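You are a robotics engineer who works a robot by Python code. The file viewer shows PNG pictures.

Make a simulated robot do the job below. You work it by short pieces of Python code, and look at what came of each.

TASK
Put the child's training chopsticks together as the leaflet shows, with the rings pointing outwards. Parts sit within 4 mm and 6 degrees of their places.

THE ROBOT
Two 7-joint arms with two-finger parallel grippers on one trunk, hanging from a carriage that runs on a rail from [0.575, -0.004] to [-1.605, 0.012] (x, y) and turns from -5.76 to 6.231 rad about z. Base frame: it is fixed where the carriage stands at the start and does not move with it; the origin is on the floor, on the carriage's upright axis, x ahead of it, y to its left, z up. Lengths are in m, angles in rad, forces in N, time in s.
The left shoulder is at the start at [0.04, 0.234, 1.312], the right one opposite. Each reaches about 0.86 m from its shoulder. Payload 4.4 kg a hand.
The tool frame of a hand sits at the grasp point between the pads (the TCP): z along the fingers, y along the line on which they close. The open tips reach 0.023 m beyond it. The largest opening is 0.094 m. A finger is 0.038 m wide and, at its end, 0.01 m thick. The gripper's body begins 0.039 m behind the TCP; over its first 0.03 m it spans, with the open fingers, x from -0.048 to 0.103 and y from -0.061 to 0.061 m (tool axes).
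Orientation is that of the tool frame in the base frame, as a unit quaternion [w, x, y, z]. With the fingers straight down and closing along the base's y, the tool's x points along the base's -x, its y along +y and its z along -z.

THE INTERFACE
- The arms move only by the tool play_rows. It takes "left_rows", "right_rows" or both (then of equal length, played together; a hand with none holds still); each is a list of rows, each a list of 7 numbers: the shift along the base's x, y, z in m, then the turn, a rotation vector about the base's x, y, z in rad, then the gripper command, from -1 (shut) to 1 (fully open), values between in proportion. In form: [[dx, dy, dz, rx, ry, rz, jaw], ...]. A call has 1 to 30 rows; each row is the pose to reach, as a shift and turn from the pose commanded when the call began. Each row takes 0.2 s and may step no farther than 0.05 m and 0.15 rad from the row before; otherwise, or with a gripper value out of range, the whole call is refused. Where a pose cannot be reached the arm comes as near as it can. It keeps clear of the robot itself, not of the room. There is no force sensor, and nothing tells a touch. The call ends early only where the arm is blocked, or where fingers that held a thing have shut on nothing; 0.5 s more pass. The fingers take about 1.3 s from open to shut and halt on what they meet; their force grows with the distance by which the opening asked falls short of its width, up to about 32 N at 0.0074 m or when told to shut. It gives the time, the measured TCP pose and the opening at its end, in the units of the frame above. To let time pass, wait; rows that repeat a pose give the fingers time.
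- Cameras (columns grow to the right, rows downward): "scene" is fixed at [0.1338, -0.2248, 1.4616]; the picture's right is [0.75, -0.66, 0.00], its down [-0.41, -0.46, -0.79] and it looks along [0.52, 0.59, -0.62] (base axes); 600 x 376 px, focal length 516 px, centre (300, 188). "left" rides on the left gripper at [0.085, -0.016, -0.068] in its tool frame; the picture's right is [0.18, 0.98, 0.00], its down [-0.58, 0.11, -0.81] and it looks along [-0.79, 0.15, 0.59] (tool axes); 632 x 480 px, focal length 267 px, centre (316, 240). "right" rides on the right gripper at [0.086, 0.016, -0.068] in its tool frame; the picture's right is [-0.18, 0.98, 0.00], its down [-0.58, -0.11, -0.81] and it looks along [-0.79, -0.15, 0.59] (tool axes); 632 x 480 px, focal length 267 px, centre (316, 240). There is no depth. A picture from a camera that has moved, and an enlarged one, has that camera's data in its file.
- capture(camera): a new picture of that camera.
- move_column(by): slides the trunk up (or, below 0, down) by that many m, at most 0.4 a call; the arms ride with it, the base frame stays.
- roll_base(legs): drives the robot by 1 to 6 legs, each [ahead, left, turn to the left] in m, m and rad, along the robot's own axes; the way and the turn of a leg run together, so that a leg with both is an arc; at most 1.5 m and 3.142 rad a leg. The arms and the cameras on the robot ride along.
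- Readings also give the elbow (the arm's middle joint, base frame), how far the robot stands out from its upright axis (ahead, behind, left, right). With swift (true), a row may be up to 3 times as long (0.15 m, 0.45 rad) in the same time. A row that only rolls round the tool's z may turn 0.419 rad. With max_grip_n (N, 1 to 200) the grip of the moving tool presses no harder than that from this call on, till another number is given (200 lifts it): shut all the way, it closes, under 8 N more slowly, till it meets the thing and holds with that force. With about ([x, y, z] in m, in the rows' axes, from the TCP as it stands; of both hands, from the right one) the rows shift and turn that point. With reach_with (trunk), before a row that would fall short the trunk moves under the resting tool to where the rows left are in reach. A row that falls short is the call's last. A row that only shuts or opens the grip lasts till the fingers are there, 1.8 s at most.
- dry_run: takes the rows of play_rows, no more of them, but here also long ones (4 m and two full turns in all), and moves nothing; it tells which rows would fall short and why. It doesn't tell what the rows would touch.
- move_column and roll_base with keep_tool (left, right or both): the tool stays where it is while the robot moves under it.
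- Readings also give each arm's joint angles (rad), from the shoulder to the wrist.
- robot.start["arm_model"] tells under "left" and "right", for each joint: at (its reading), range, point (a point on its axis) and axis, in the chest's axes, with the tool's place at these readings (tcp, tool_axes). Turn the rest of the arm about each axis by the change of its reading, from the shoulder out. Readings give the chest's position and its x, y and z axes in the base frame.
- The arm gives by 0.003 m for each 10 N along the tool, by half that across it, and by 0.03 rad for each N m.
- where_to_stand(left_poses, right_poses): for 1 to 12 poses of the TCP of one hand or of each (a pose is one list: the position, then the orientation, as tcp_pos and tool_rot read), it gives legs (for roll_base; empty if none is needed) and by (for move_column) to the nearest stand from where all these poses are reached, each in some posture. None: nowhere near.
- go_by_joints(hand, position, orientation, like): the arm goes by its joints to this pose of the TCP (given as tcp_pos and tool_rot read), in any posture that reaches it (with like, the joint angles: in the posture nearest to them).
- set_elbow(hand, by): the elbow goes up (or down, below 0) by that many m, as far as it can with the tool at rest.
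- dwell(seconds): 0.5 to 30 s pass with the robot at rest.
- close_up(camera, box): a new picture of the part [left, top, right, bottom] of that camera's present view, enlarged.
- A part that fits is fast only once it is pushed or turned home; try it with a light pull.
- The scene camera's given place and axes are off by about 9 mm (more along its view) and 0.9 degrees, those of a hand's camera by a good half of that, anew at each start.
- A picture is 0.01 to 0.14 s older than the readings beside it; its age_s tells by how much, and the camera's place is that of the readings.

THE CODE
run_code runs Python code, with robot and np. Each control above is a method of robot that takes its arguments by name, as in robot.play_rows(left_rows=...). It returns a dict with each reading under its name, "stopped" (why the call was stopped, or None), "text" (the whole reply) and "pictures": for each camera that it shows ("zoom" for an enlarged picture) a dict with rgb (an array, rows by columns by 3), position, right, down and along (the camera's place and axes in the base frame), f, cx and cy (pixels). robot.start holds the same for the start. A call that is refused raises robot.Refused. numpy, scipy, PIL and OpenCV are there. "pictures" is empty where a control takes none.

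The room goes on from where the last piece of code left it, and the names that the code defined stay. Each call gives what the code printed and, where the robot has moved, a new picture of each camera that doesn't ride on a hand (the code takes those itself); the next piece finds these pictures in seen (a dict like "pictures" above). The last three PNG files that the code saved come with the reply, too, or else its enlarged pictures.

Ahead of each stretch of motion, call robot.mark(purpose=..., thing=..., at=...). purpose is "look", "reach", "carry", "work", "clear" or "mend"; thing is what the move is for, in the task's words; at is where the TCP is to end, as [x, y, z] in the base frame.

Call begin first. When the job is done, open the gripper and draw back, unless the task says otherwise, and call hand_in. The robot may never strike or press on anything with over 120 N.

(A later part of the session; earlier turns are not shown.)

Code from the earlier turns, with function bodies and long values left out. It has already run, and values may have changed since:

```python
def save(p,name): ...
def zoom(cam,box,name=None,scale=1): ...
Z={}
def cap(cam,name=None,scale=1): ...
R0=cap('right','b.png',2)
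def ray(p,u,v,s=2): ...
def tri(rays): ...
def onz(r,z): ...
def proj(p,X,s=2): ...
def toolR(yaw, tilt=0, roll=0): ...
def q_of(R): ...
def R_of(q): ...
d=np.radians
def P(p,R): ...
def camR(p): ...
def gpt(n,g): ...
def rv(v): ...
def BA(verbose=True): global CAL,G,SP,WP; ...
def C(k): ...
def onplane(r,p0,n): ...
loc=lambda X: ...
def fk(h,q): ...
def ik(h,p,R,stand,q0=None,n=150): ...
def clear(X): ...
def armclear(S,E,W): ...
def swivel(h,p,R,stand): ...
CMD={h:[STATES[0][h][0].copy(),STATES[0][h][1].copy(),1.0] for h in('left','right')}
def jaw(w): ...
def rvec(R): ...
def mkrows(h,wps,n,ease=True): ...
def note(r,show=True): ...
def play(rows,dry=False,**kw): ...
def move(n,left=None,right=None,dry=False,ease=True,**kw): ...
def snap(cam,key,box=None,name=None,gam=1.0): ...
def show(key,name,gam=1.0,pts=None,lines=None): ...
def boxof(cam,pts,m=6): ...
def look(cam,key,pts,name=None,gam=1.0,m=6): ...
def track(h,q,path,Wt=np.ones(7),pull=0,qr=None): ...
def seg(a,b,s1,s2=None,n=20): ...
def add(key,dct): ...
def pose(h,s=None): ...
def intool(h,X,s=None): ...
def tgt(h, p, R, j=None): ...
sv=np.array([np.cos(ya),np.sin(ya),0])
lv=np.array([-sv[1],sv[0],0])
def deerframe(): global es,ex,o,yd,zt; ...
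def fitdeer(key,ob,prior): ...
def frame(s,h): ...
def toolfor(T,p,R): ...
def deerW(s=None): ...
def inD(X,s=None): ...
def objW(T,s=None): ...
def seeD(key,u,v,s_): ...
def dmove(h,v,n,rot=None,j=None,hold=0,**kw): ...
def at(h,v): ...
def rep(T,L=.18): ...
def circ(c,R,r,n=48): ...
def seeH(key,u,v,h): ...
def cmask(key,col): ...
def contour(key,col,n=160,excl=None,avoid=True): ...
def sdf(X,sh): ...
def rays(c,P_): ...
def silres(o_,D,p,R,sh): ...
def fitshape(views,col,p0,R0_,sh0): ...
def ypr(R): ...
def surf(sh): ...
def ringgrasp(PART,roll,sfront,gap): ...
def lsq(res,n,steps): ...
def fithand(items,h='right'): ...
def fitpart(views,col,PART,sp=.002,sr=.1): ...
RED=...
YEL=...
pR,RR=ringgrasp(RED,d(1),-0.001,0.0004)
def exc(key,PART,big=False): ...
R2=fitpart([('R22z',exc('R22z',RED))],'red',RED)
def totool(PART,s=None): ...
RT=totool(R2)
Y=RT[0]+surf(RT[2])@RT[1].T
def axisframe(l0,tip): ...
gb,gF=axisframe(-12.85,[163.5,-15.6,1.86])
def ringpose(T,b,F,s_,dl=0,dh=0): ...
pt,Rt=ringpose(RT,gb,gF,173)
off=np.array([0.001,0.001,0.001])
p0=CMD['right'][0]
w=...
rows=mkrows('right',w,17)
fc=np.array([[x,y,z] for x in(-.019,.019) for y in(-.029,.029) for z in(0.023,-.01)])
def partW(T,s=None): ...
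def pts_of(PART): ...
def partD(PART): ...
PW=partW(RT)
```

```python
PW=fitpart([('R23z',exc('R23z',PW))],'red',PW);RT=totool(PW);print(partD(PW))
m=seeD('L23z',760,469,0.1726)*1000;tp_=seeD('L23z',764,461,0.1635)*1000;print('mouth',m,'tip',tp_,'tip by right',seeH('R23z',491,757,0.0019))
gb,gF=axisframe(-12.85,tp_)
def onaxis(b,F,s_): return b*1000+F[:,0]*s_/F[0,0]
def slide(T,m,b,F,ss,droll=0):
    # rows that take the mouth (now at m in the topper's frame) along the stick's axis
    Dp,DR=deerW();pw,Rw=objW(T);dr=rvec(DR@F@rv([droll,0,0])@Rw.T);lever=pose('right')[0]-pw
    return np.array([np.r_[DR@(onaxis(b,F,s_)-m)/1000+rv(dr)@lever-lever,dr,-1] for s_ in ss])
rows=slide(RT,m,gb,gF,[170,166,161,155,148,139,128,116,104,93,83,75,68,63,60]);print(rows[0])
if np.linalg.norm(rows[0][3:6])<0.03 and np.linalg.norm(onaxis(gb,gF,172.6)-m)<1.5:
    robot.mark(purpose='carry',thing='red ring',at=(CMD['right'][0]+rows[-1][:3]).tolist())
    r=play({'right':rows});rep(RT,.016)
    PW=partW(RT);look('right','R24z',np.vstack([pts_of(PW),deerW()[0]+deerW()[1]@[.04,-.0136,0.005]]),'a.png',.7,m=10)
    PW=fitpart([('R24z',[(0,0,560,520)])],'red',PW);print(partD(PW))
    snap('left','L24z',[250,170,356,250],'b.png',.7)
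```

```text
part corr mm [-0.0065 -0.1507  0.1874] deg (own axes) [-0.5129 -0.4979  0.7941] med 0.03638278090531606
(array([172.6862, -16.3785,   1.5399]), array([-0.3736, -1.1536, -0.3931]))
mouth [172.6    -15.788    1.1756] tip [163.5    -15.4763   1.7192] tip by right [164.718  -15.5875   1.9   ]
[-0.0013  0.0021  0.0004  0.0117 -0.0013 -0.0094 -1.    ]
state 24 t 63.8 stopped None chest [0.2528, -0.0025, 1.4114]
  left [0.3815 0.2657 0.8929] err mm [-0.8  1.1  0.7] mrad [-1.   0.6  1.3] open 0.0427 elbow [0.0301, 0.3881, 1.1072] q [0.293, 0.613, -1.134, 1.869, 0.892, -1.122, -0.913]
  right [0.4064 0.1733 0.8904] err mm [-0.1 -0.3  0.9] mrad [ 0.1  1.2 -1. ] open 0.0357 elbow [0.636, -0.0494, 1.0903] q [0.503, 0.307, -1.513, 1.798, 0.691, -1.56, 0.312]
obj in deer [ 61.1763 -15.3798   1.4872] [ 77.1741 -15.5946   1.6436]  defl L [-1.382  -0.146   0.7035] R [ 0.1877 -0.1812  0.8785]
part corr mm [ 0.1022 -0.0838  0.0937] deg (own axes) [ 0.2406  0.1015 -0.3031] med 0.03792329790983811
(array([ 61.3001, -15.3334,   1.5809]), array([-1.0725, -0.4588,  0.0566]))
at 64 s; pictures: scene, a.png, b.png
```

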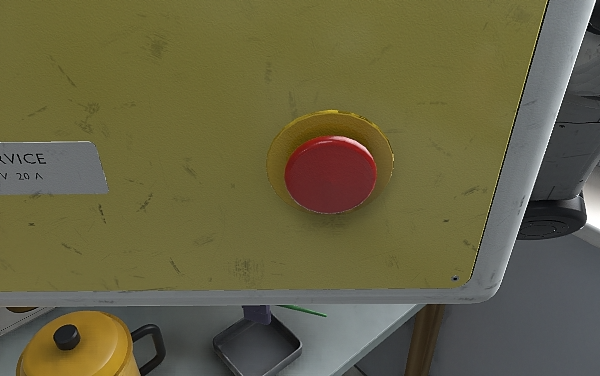

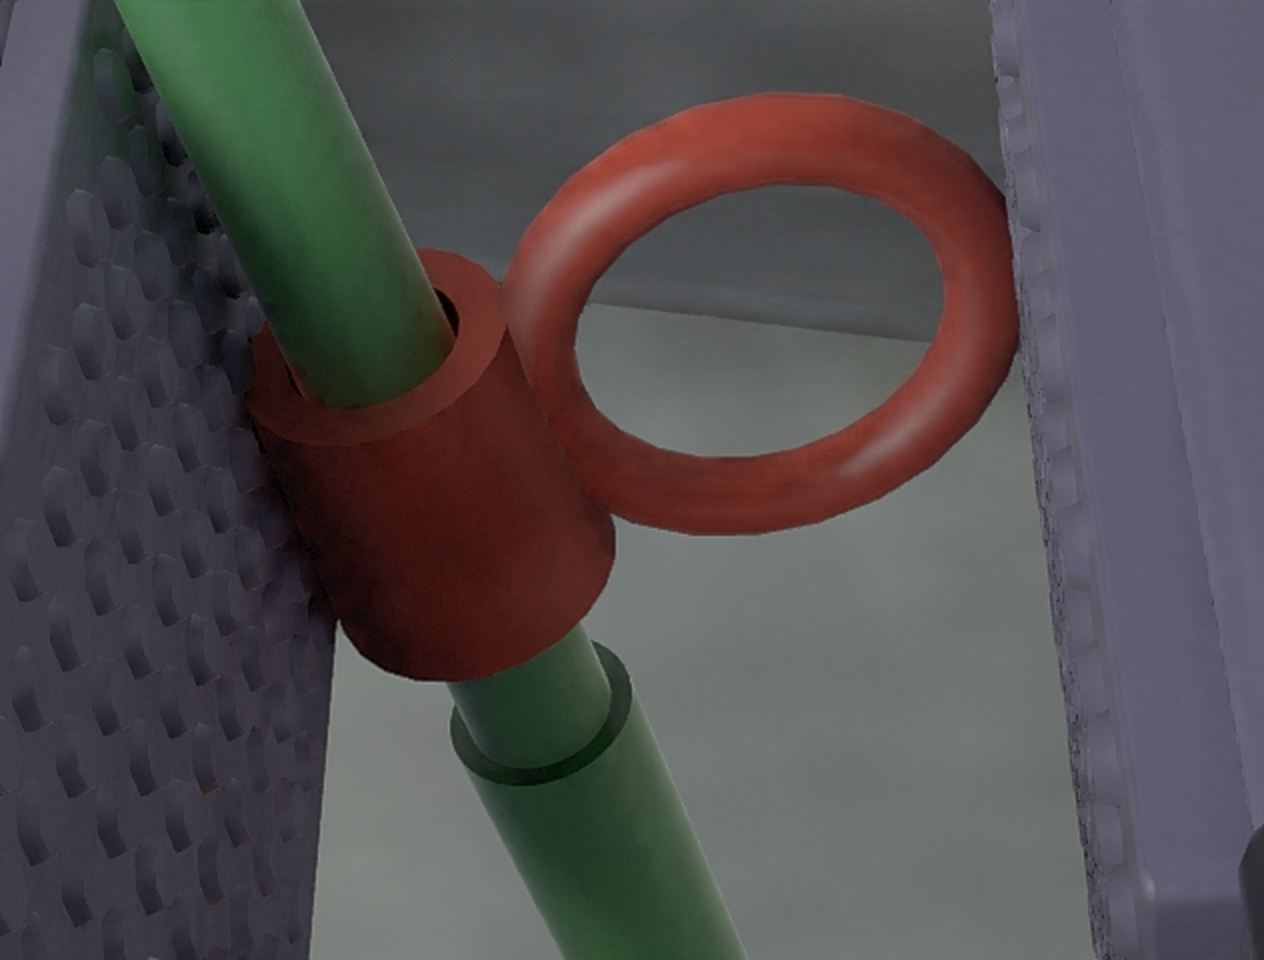

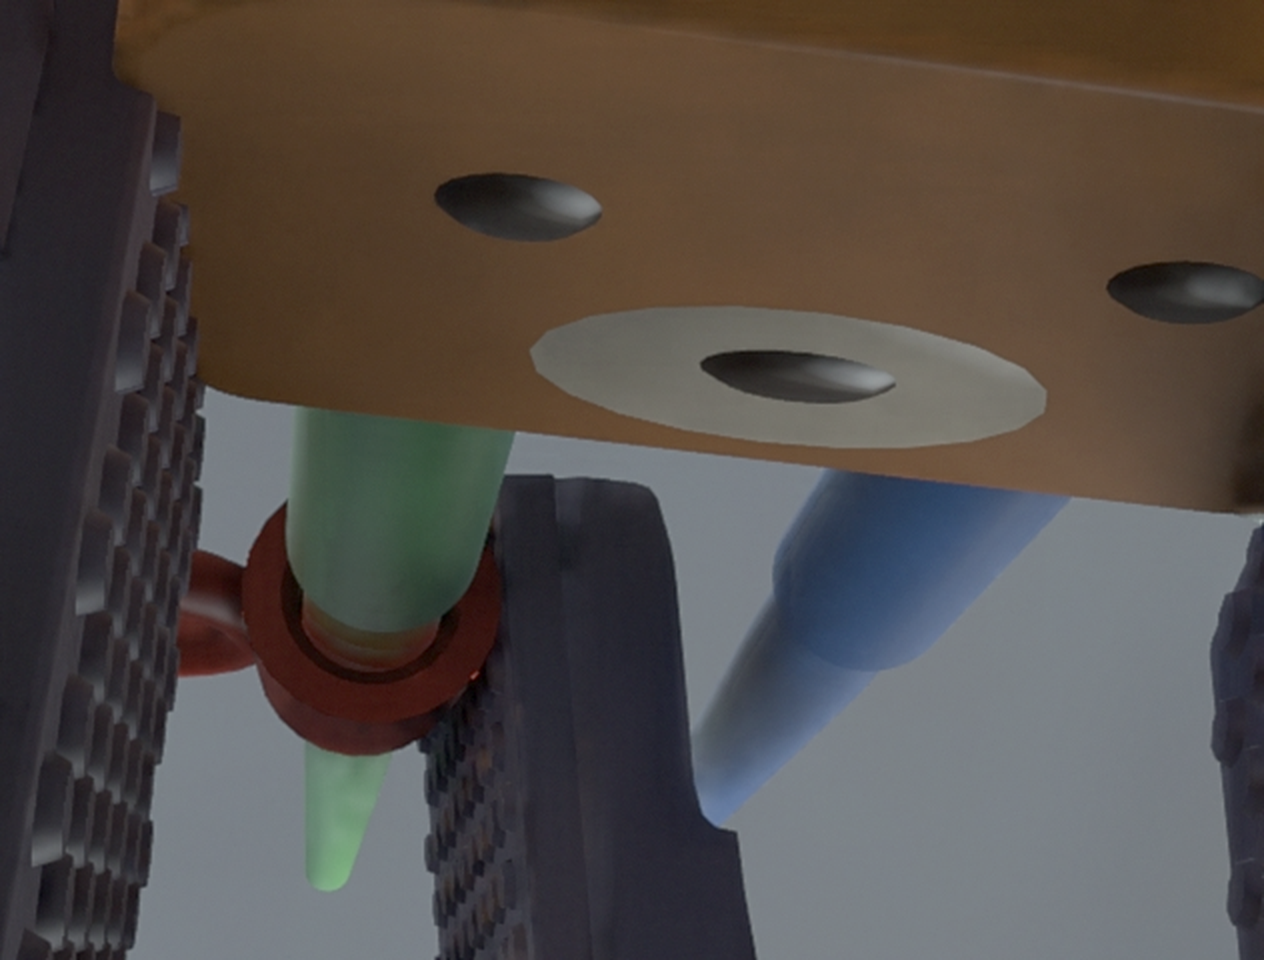

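```python
def gapto(key,u,v,PART):
    p,R,_=PART;return (onplane(ray(C(key),u,v),p,R[:,2])-p)@R*1000
print('collar in ring frame',gapto('R24z',541,711,PW),'mouth',seeD('L24z',373,600,0.061)*1000,'tip',seeD('L24z',328,870,0.1635)*1000)
DR=deerW()[1];rows=[]
for s_ in(2,5,8,11,13.5,16,18,19.3):
    k=np.clip((s_-9)/10,0,1)
    rows.append(np.r_[DR@np.array([-s_,0.3+0.3*k,-0.5-0.8*k])/1000,DR@[0,0.014*k,0],-1])
robot.mark(purpose='work',thing='red ring',at=(CMD['right'][0]+rows[-1][:3]).tolist())
r=play({'right':rows});rep(RT,.016)
def ringlook(n,T,col,ex_,l0):
    PW=partW(T);snap('right','R%dz'%n,RBOX,'a.png',.7)
    PW=fitpart([('R%dz'%n,ex_)],col,PW);print('ring in topper frame',partD(PW))
    snap('left','L%dz'%n,[250,160,390,266],'b.png',.7);return PW
p_=Z['R24z'];k_=p_['f']/R0['f'];RBOX=[316-p_['cx']/k_,240-p_['cy']/k_,316+(632-p_['cx'])/k_,240+(480-p_['cy'])/k_]
PW=ringlook(25,RT,'red',[(0,0,560,520)],-.0136)
```

```text
collar in ring frame [-12.0319   0.0757   0.    ] mouth [ 61.     -13.8256   1.4229] tip [163.5    -14.8817   3.0621]
state 25 t 65.8 stopped None chest [0.2528, -0.0024, 1.4114]
  left [0.3798 0.2693 0.8922] err mm [-2.5  4.7  0. ] mrad [10.   6.1 -1. ] open 0.0427 elbow [0.0321, 0.3932, 1.1061] q [0.297, 0.616, -1.136, 1.869, 0.888, -1.129, -0.915]
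  right [0.4004 0.188  0.8894] err mm [ 3.1 -2.6  1.2] mrad [-5.9 -7.4 -1.2] open 0.0357 elbow [0.6283, -0.0342, 1.0907] q [0.508, 0.265, -1.51, 1.754, 0.691, -1.559, 0.309]
obj in deer [ 49.6205 -13.318    2.1182] [ 65.6171 -13.4996   2.3967]  defl L [-5.3497  0.1818  0.0035] R [3.7573 1.3991 1.1892]
part corr mm [ 0.2125 -0.2551  0.2629] deg (own axes) [ 0.2614 -0.047  -0.4274] med 0.027118043851113844
ring in topper frame (array([ 49.9446, -13.2613,   2.3849]), array([-1.0781, -1.0431,  0.2945]))
at 66 s; pictures: scene, a.png, b.png
```

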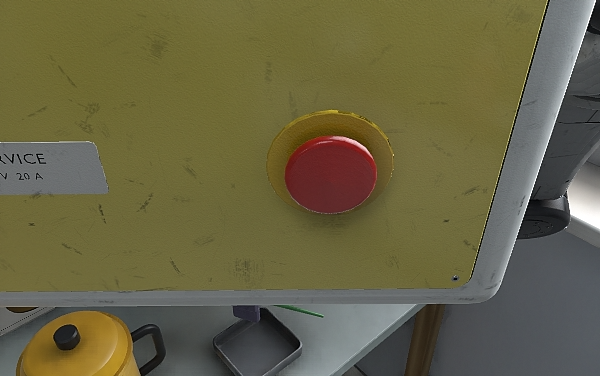

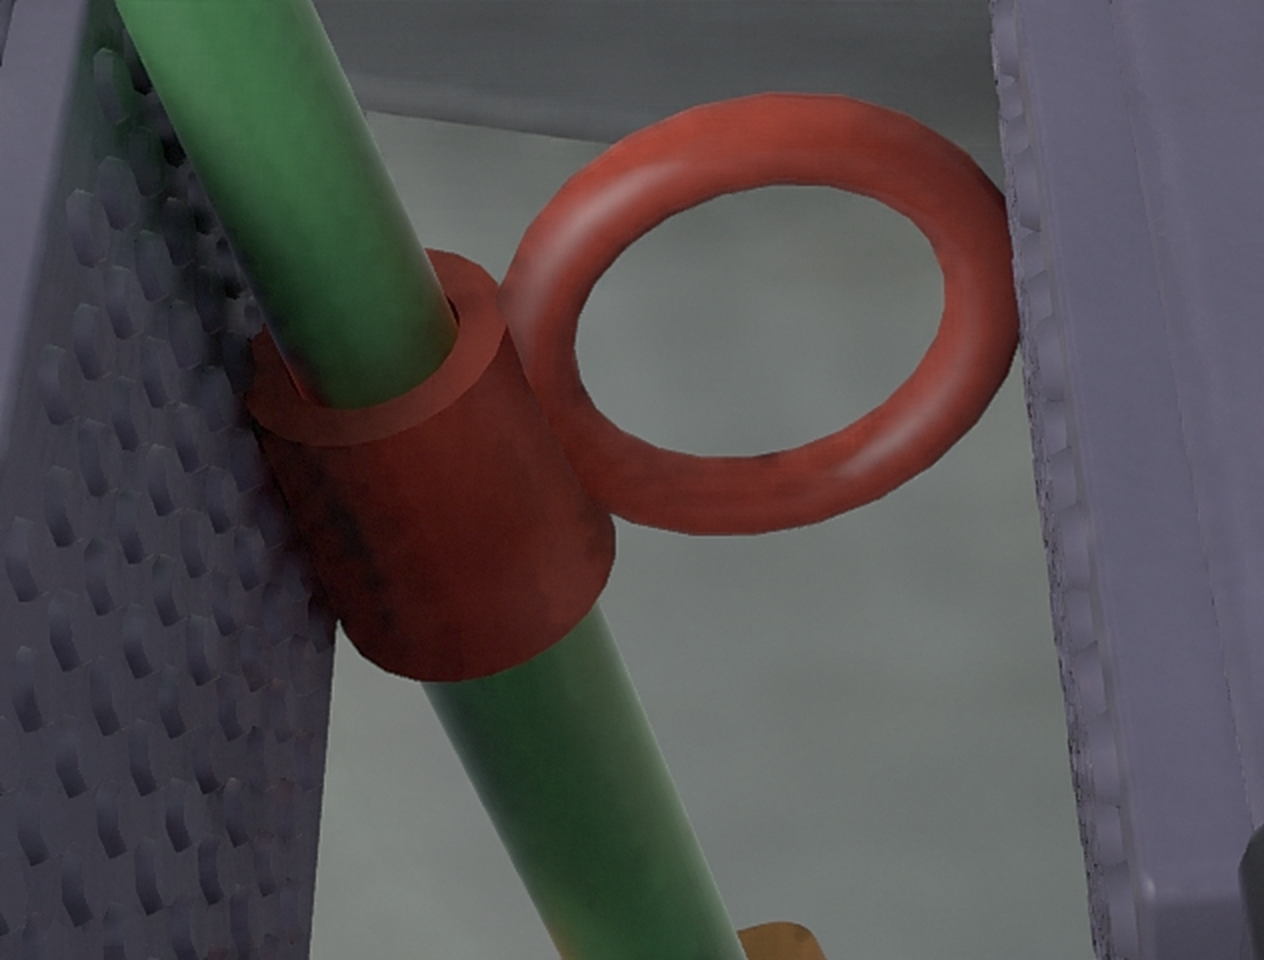

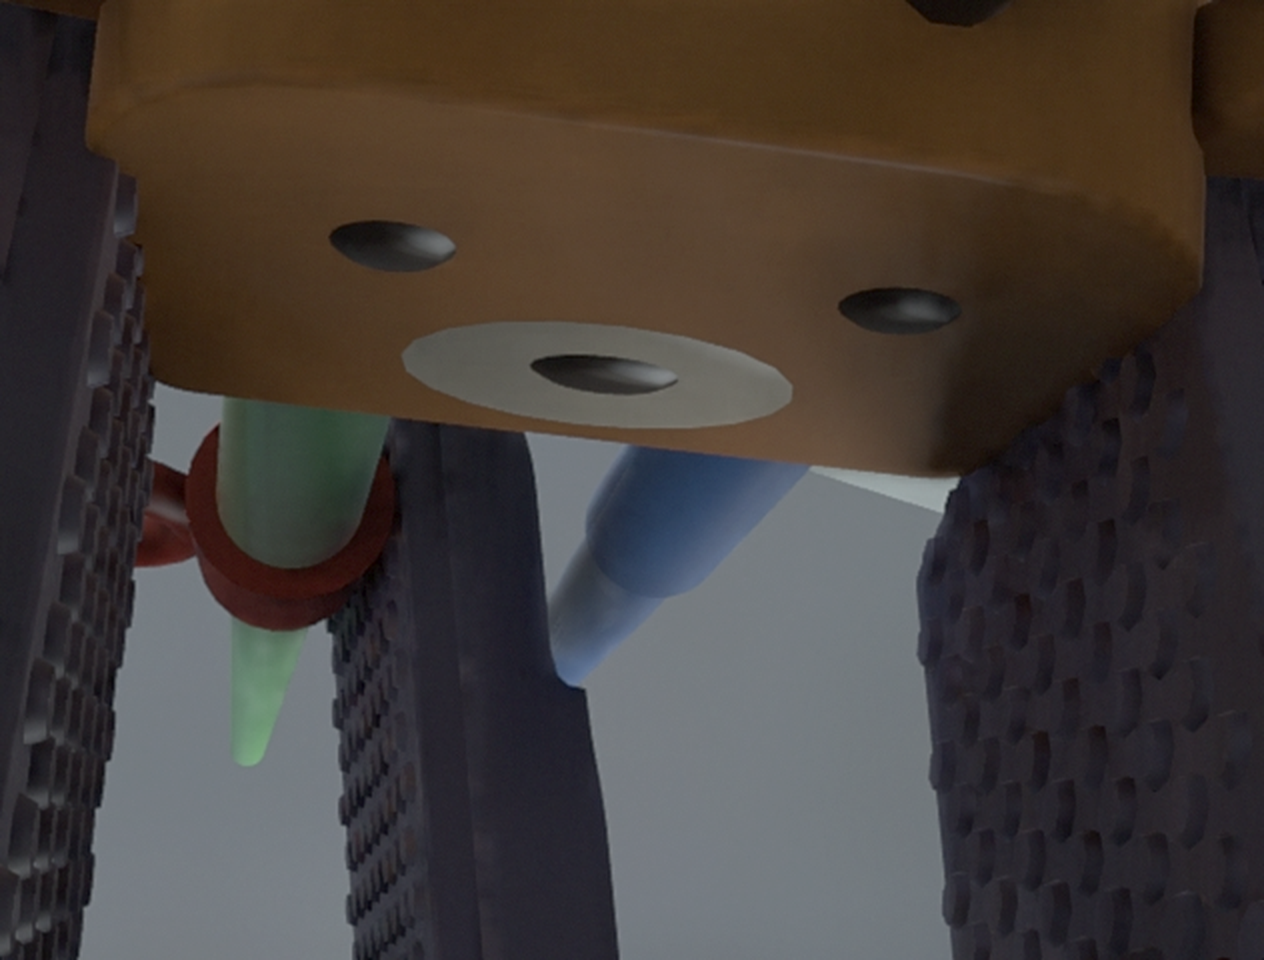

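```python
snap('right','R25f',[250,180,390,286],'c.png',.7)
v=[-2.0,0.1,-0.5]
robot.mark(purpose='work',thing='red ring',at=at('right',v))
r=dmove('right',v,2);rep(RT,.016)
snap('right','R26f',[250,180,390,286],'a.png',.7);snap('left','L26z',[250,160,390,266],'b.png',.7)
```

```text
state 26 t 66.6 stopped None chest [0.2529, -0.0025, 1.4114]
  left [0.3797 0.2703 0.893 ] err mm [-2.6  5.7  0.8] mrad [13.1  6.5 -2.5] open 0.0427 elbow [0.0305, 0.3934, 1.1078] q [0.298, 0.618, -1.136, 1.869, 0.885, -1.131, -0.915]
  right [0.4002 0.1889 0.8886] err mm [ 3.8 -3.4  0.9] mrad [-8.7 -8.  -1. ] open 0.0357 elbow [0.6265, -0.0356, 1.0918] q [0.51, 0.262, -1.508, 1.747, 0.691, -1.559, 0.305]
obj in deer [ 49.8088 -13.3985   0.6771] [ 65.8039 -13.5528   1.0452]  defl L [-6.2657  0.5952  0.8035] R [4.8834 1.574  0.8658]
at 67 s; pictures: scene, c.png, a.png, b.png
```

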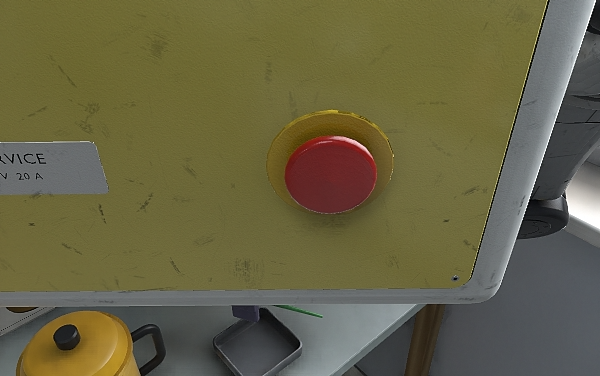

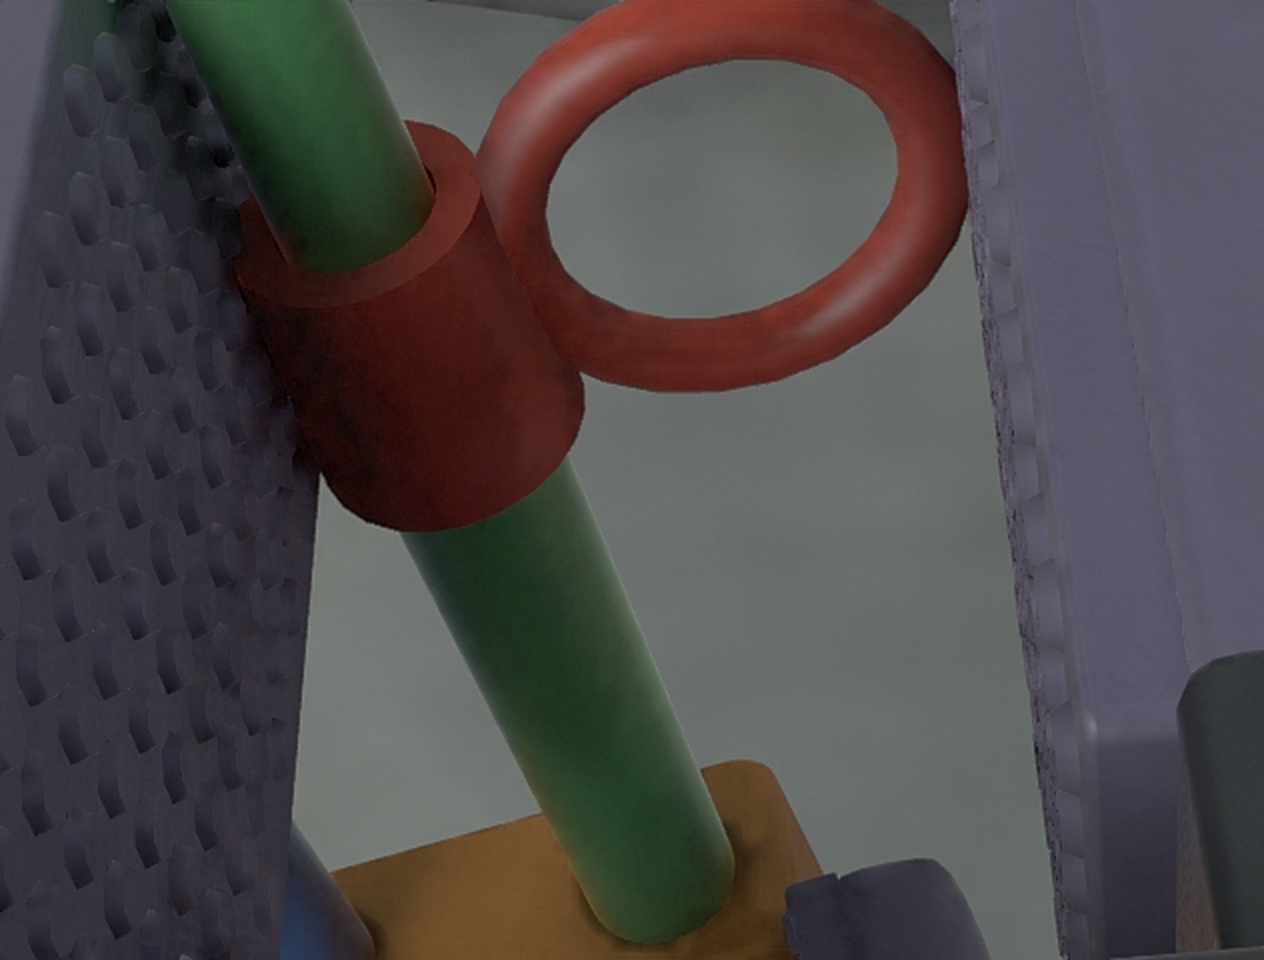

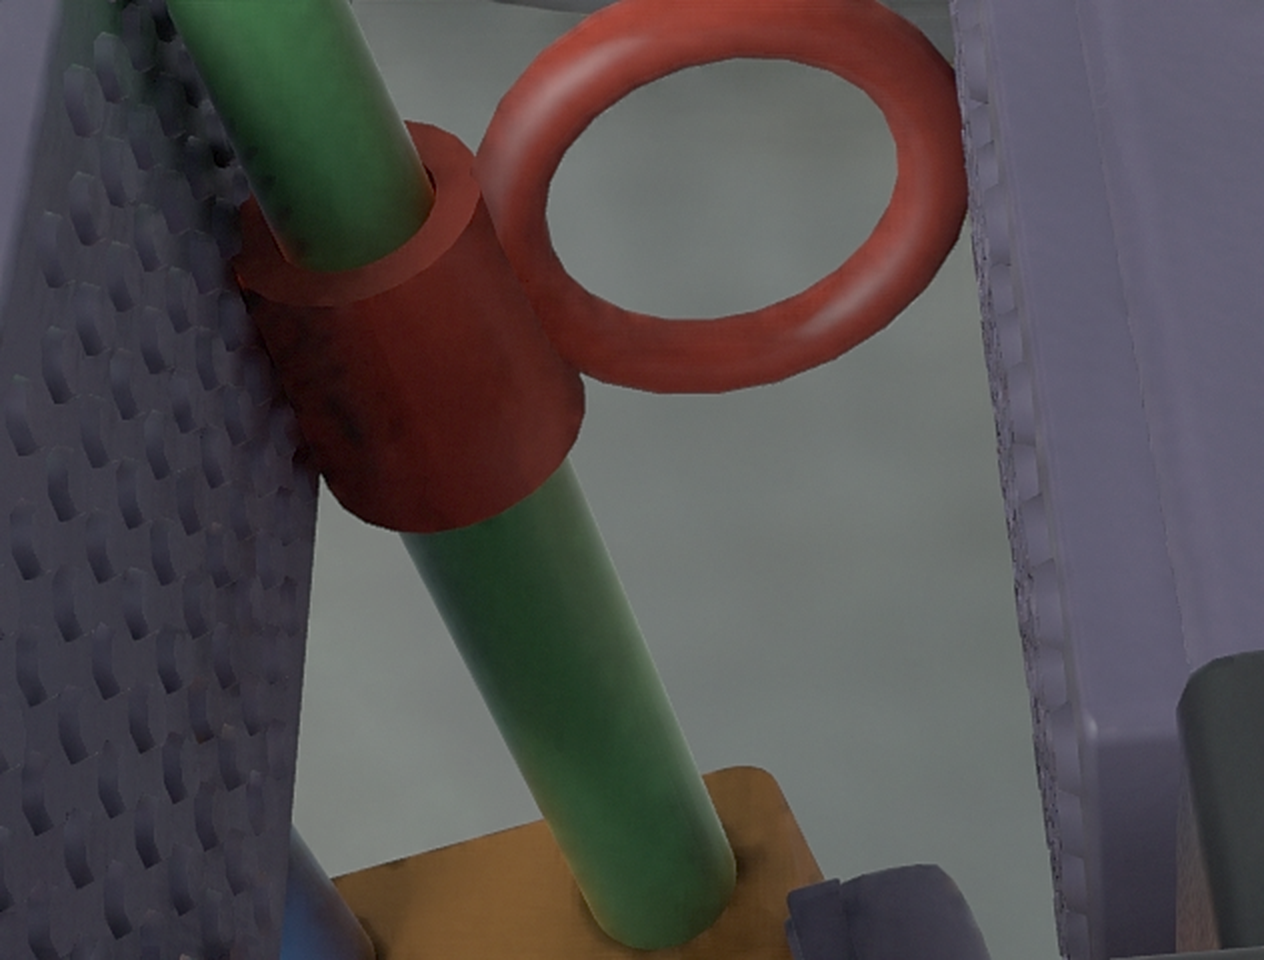

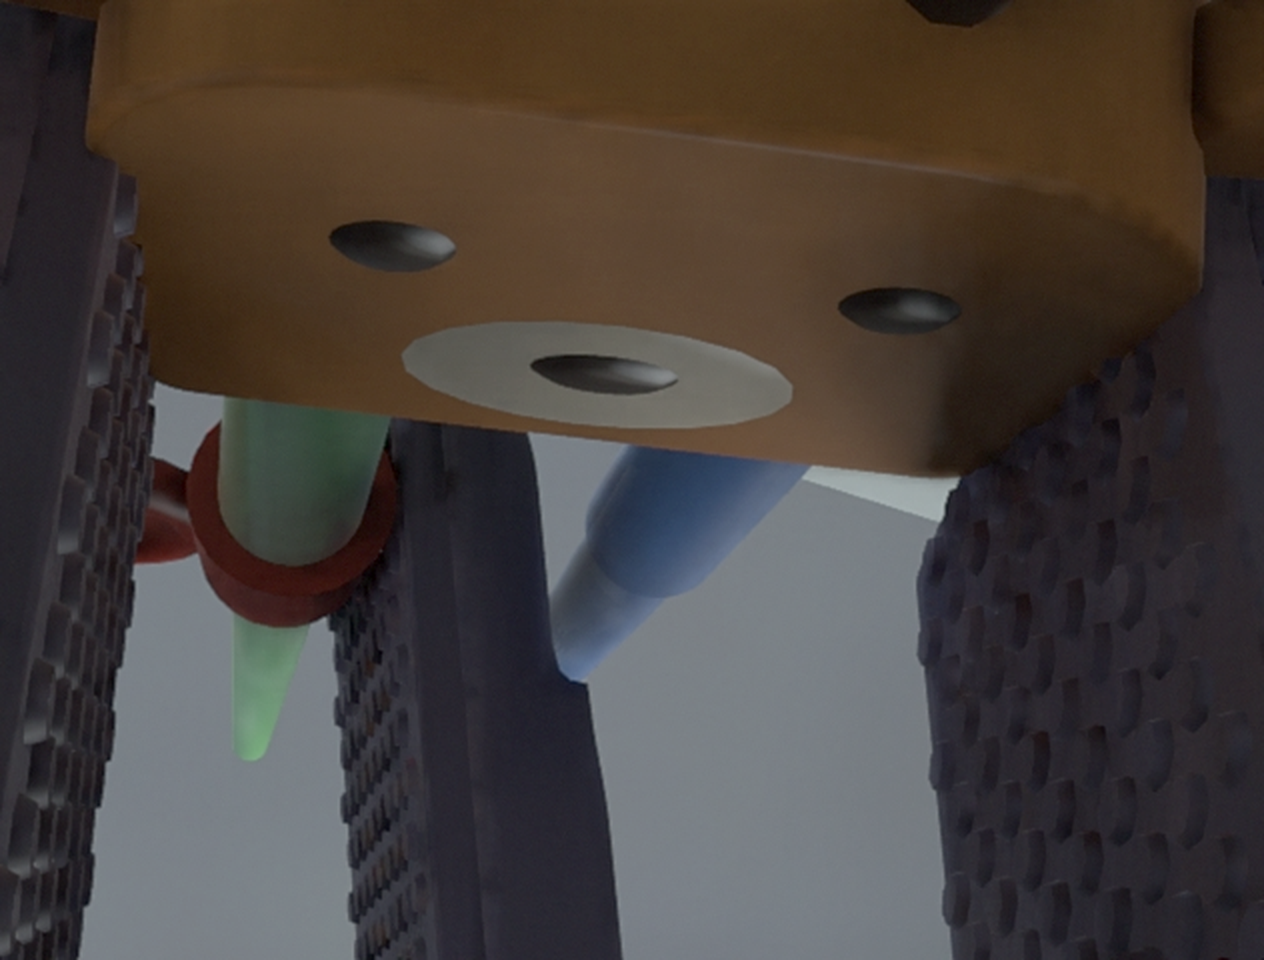

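```python
v=[11.2,-0.5,1.0]
robot.mark(purpose='work',thing='red ring',at=at('right',v))
r=dmove('right',v,4,rot=[0,-0.012,0]);rep(RT,.016)
PW=ringlook(27,RT,'red',[(0,0,560,520)],-.0136);snap('right','R27f',[250,180,390,286],'a.png',.7)
```

```text
state 27 t 67.8 stopped None chest [0.2529, -0.0026, 1.4114]
  left [0.3827 0.2644 0.8941] err mm [ 0.4 -0.2  1.9] mrad [-2.9 -2.8  1.8] open 0.0427 elbow [0.0308, 0.3888, 1.1055] q [0.293, 0.611, -1.136, 1.871, 0.894, -1.122, -0.911]
  right [0.4024 0.1823 0.8908] err mm [ 0.9 -0.1  2.2] mrad [ 2.8 -0.3 -1.2] open 0.0357 elbow [0.629, -0.0402, 1.0899] q [0.504, 0.283, -1.51, 1.773, 0.688, -1.56, 0.309]
obj in deer [ 49.5106 -14.7387   0.5795] [ 65.5089 -14.9641   0.6241]  defl L [0.3438 0.2432 1.9035] R [0.4871 0.7082 2.2297]
part corr mm [ 0.1728 -0.1865  0.3116] deg (own axes) [ 0.4293  0.5529 -0.4222] med 0.03126641368128636
ring in topper frame (array([ 49.7598, -14.6823,   0.89  ]), array([-1.2288,  0.3937,  0.2744]))
at 68 s; pictures: scene, b.png, a.png
```

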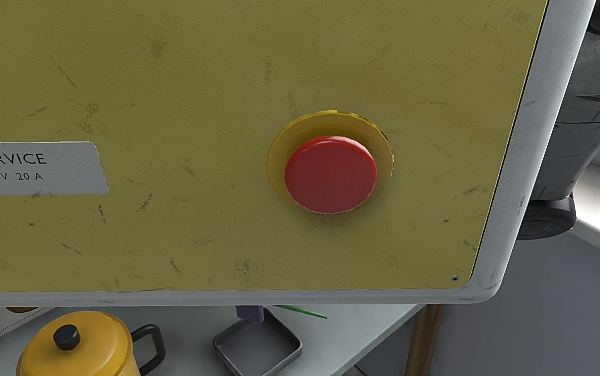

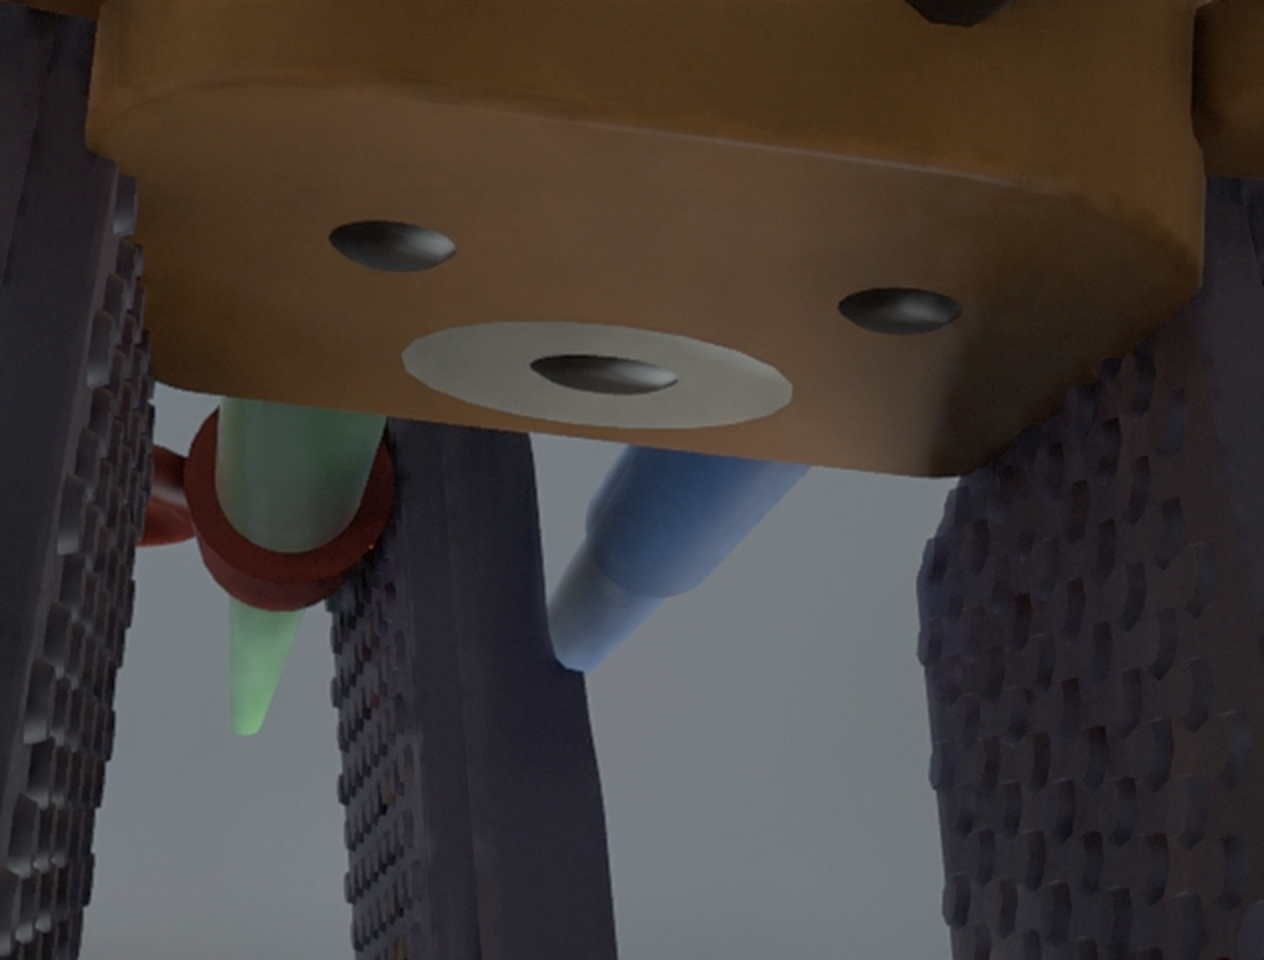

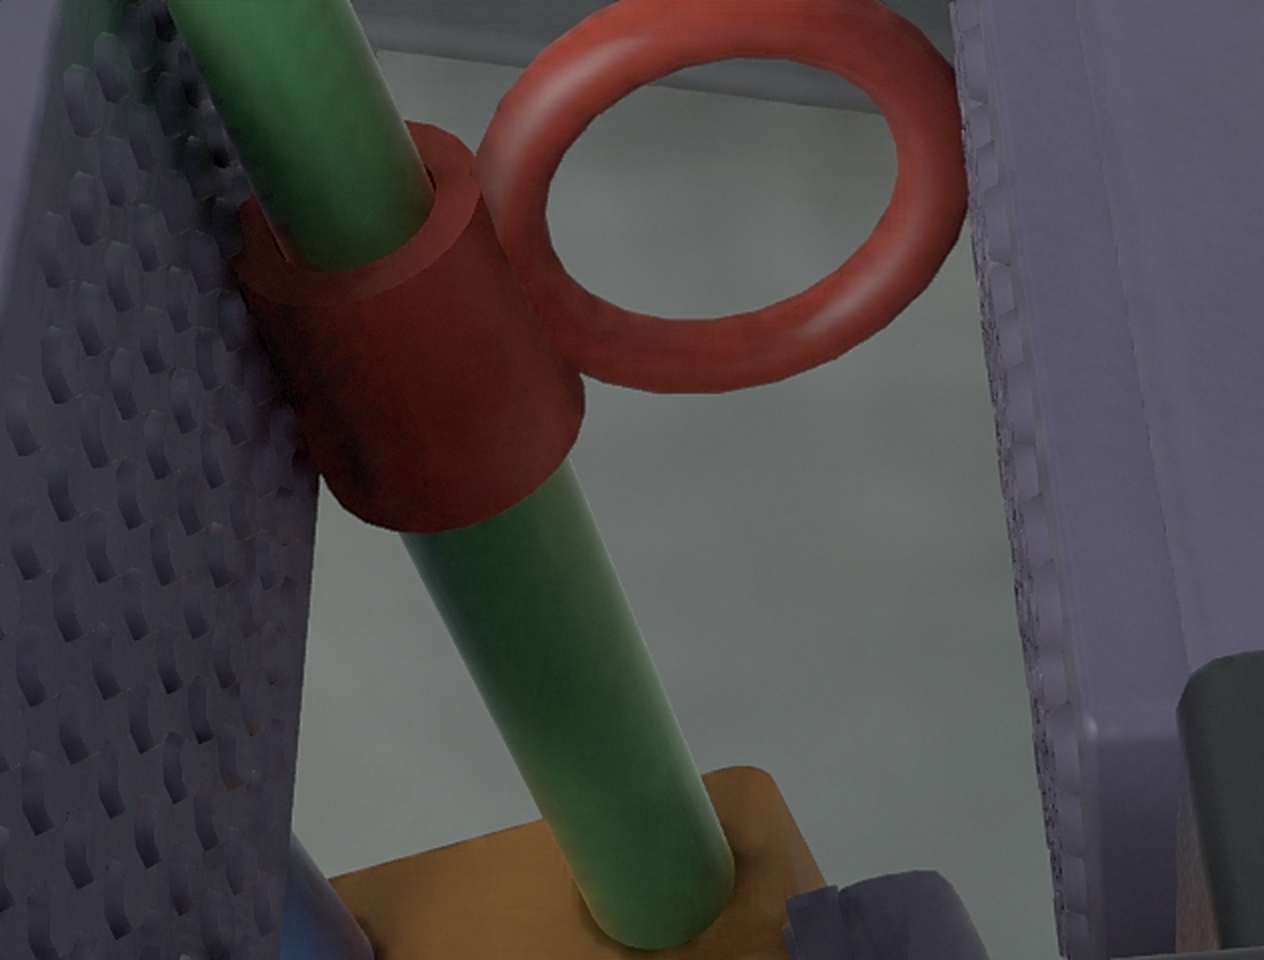

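```python
pY,RY=ringgrasp(YEL,d(3),0.002,0.0009);print(pY)
p0,R0c,_=CMD['right'];off=np.array([0.0008,0.0005,0.001])
w=[(p0-0.016*R0c[:,2],None,jaw(0.041)),(p0-0.034*R0c[:,2]+0.012*sv+0.008*lv,None,None),(np.array([0.55,0.13,0.915]),toolR(d(-73)),jaw(0.048)),(pY-off+[0,0,0.045],RY,jaw(0.05)),(pY-off+[0,0,0.014],RY,None)]
CMD['right'][2]=jaw(0.041)
rows=np.vstack([[0,0,0,0,0,0,jaw(0.041)],mkrows('right',w,15)])
r=play({'right':rows},dry=True)
if 'every row' in r['text']:
    robot.mark(purpose='reach',thing='yellow double ring',at=pY.tolist())
    r=play({'right':rows})
    snap('right','R28',None,'a.png',.8)
    look('right','R28z',pts_of(YEL),'b.png',.8)
    snap('left','L28z',[250,160,390,266],'c.png',.7)
    fithand([('R28z','yel',exc('R28z',YEL),YEL)]);Y2=fitpart([('R28z',exc('R28z',YEL))],'yel',YEL)
```

```text
width 0.037122114514004156 table 0.8000712398312636 tips z ring/sleeve side 0.8009712398312635 0.8029140611921141
[0.6216 0.1094 0.8249]
dry: every row is in reach
state 28 t 71.7 stopped None chest [0.2529, -0.0026, 1.4115]
  left [0.3826 0.2645 0.8946] err mm [ 0.3 -0.1  2.4] mrad [-1.   0.6  1.3] open 0.0427 elbow [0.0299, 0.3904, 1.1086] q [0.295, 0.613, -1.134, 1.869, 0.892, -1.122, -0.913]
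  right [0.6223 0.1096 0.8385] err mm [1.5 0.7 0.6] mrad [-1.2 -2.7  3.1] open 0.0485 elbow [0.7212, -0.1642, 1.1482] q [0.483, 0.721, -1.375, 1.714, 0.717, -1.171, 0.147]
hand corr [-0.2818  0.7974 -0.3068 -0.1746  0.0611  1.0872] med 0.05416721131005229
part corr mm [ 0.0733 -0.0148  0.036 ] deg (own axes) [ 0.2378 -0.0437 -0.2359] med 0.04239250748745075
at 72 s; pictures: scene, a.png, b.png, c.png
```

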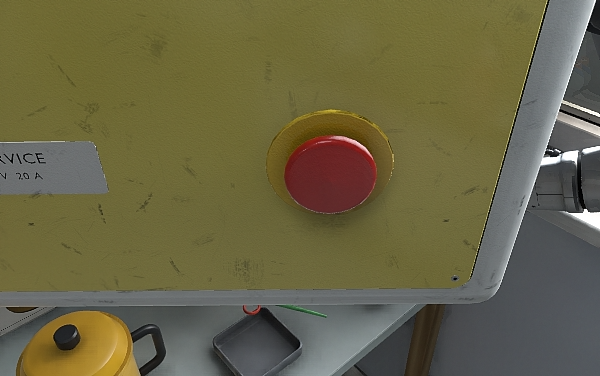

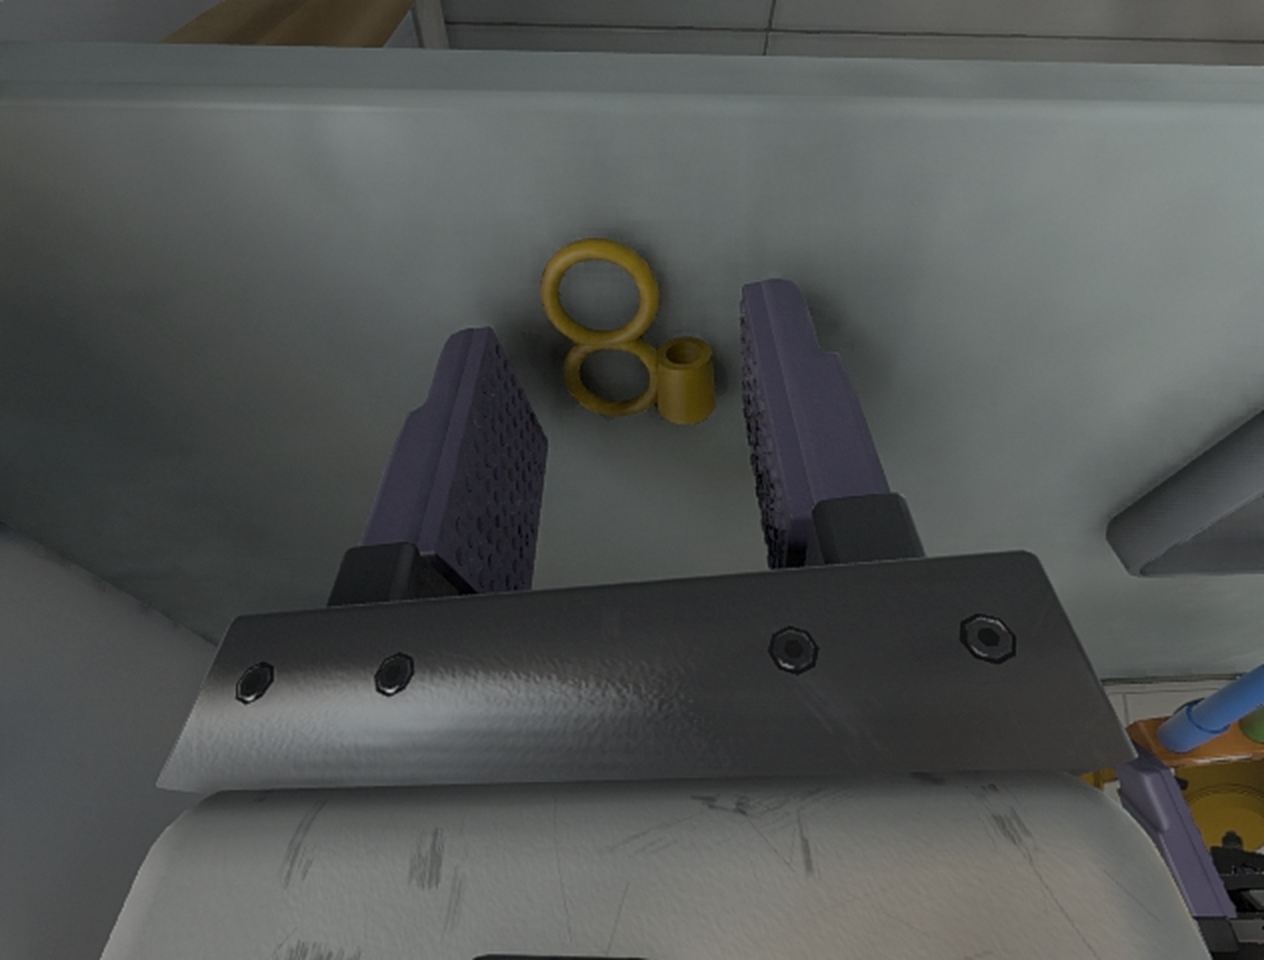

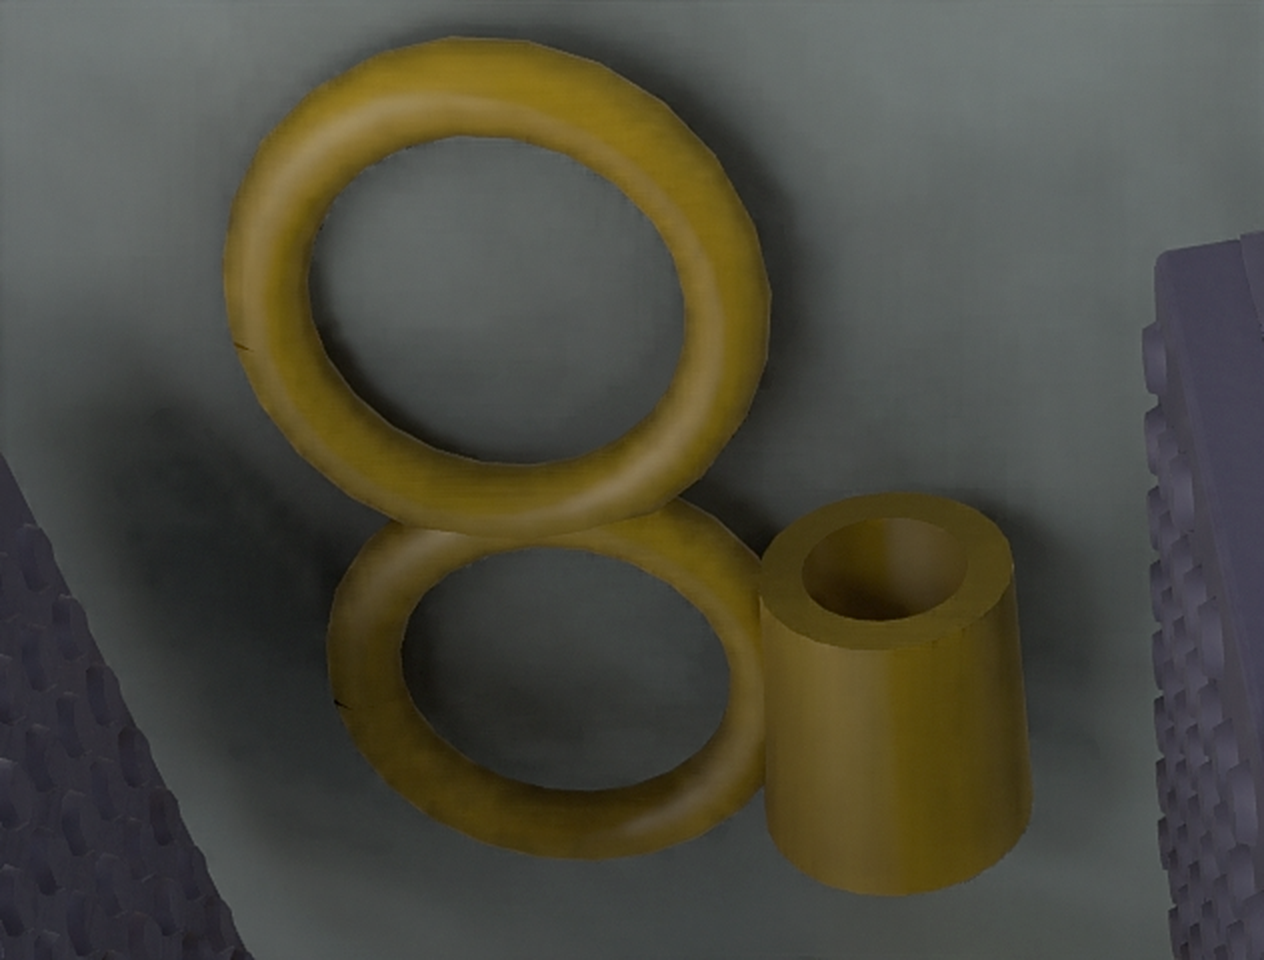

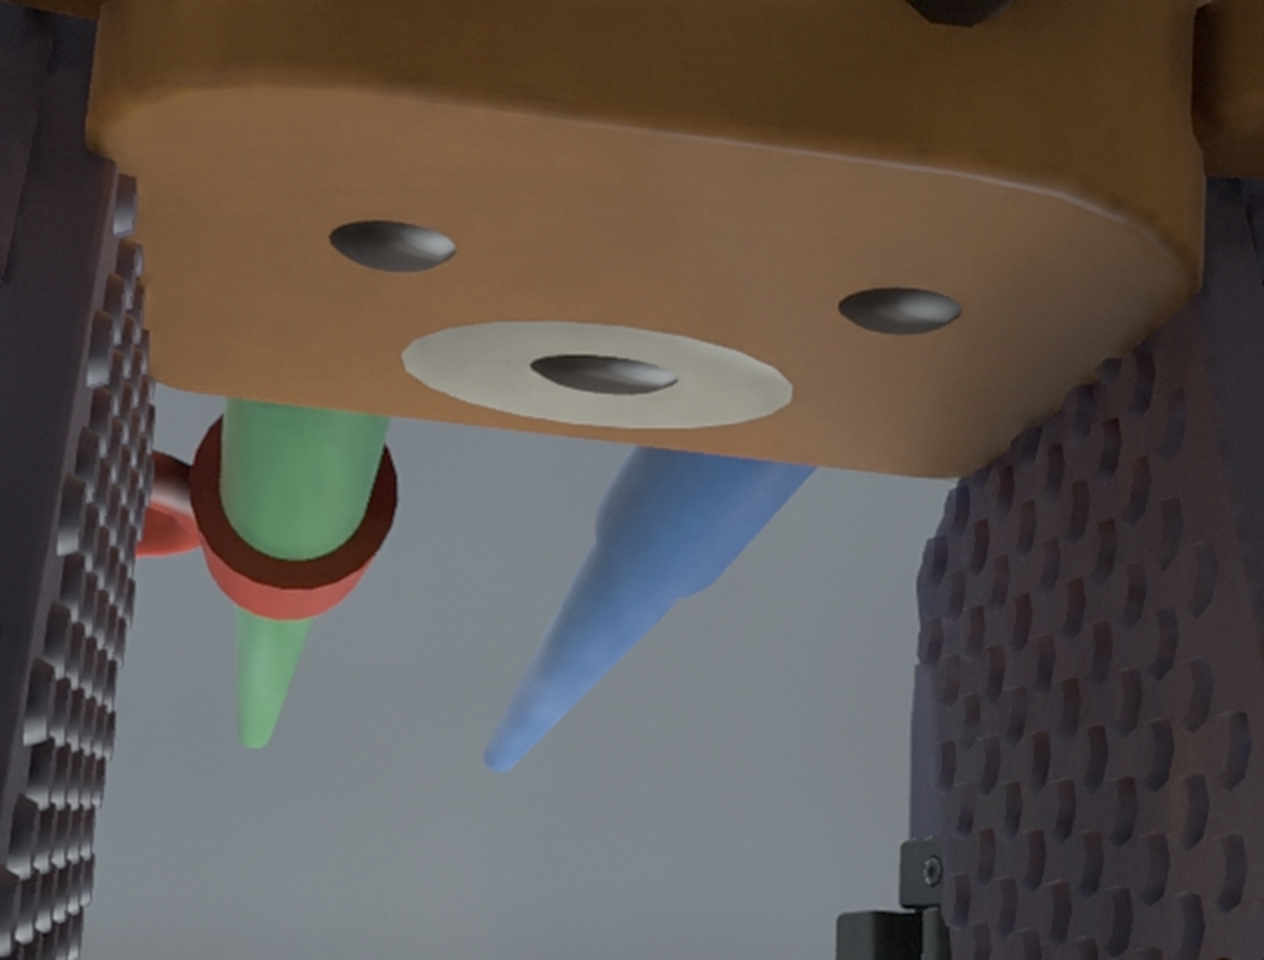

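```python
print('tips',seeD('L28z',255,733,0.1635)*1000,seeD('L28z',501,757,0.1635)*1000,'red mouth',seeD('L28z',294,488,0.048)*1000)
t=tgt('right',pY,RY,jaw(0.044))
rows=mkrows('right',[t],4);rows=np.vstack([rows,rows[-1],np.r_[rows[-1][:6],-1]])
robot.mark(purpose='reach',thing='yellow double ring',at=pY.tolist())
r=play({'right':rows})
look('right','R29z',pts_of(YEL),'b.png',.8)
Y2=fitpart([('R29z',exc('R29z',YEL))],'yel',YEL)
YT=totool(Y2);print(YT[0],ypr(Y2[1]));Y=YT[0]+surf(YT[2])@YT[1].T;print(Y[Y[:,1].argmax()],Y[Y[:,1].argmin()])
```

```text
tips [163.5    -14.2723   1.1768] [163.5     15.1643   1.1987] red mouth [ 48.     -13.4615   0.2291]
state 29 t 73.4 stopped None chest [0.253, -0.0026, 1.4116]
  left [0.3825 0.2647 0.8945] err mm [0.2 0.1 2.3] mrad [-1.   0.6  1.3] open 0.0427 elbow [0.0288, 0.3916, 1.1067] q [0.293, 0.611, -1.136, 1.866, 0.892, -1.121, -0.915]
  right [0.6208 0.1089 0.8251] err mm [0.5 0.9 0.5] mrad [ 0.9 -0.7 -1.3] open 0.036 elbow [0.7162, -0.1612, 1.1438] q [0.485, 0.705, -1.4, 1.669, 0.719, -1.127, 0.147]
part corr mm [-0.7678 -0.8644  0.1038] deg (own axes) [-0.4109 -0.1082  0.3122] med 0.06402338465378189
[-0.0202  0.0112  0.018 ] [-81.2711   3.604   -7.2957]
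[-0.0205  0.0187  0.0181] [-0.0099 -0.0185  0.0208]
at 73 s; pictures: scene, b.png
```

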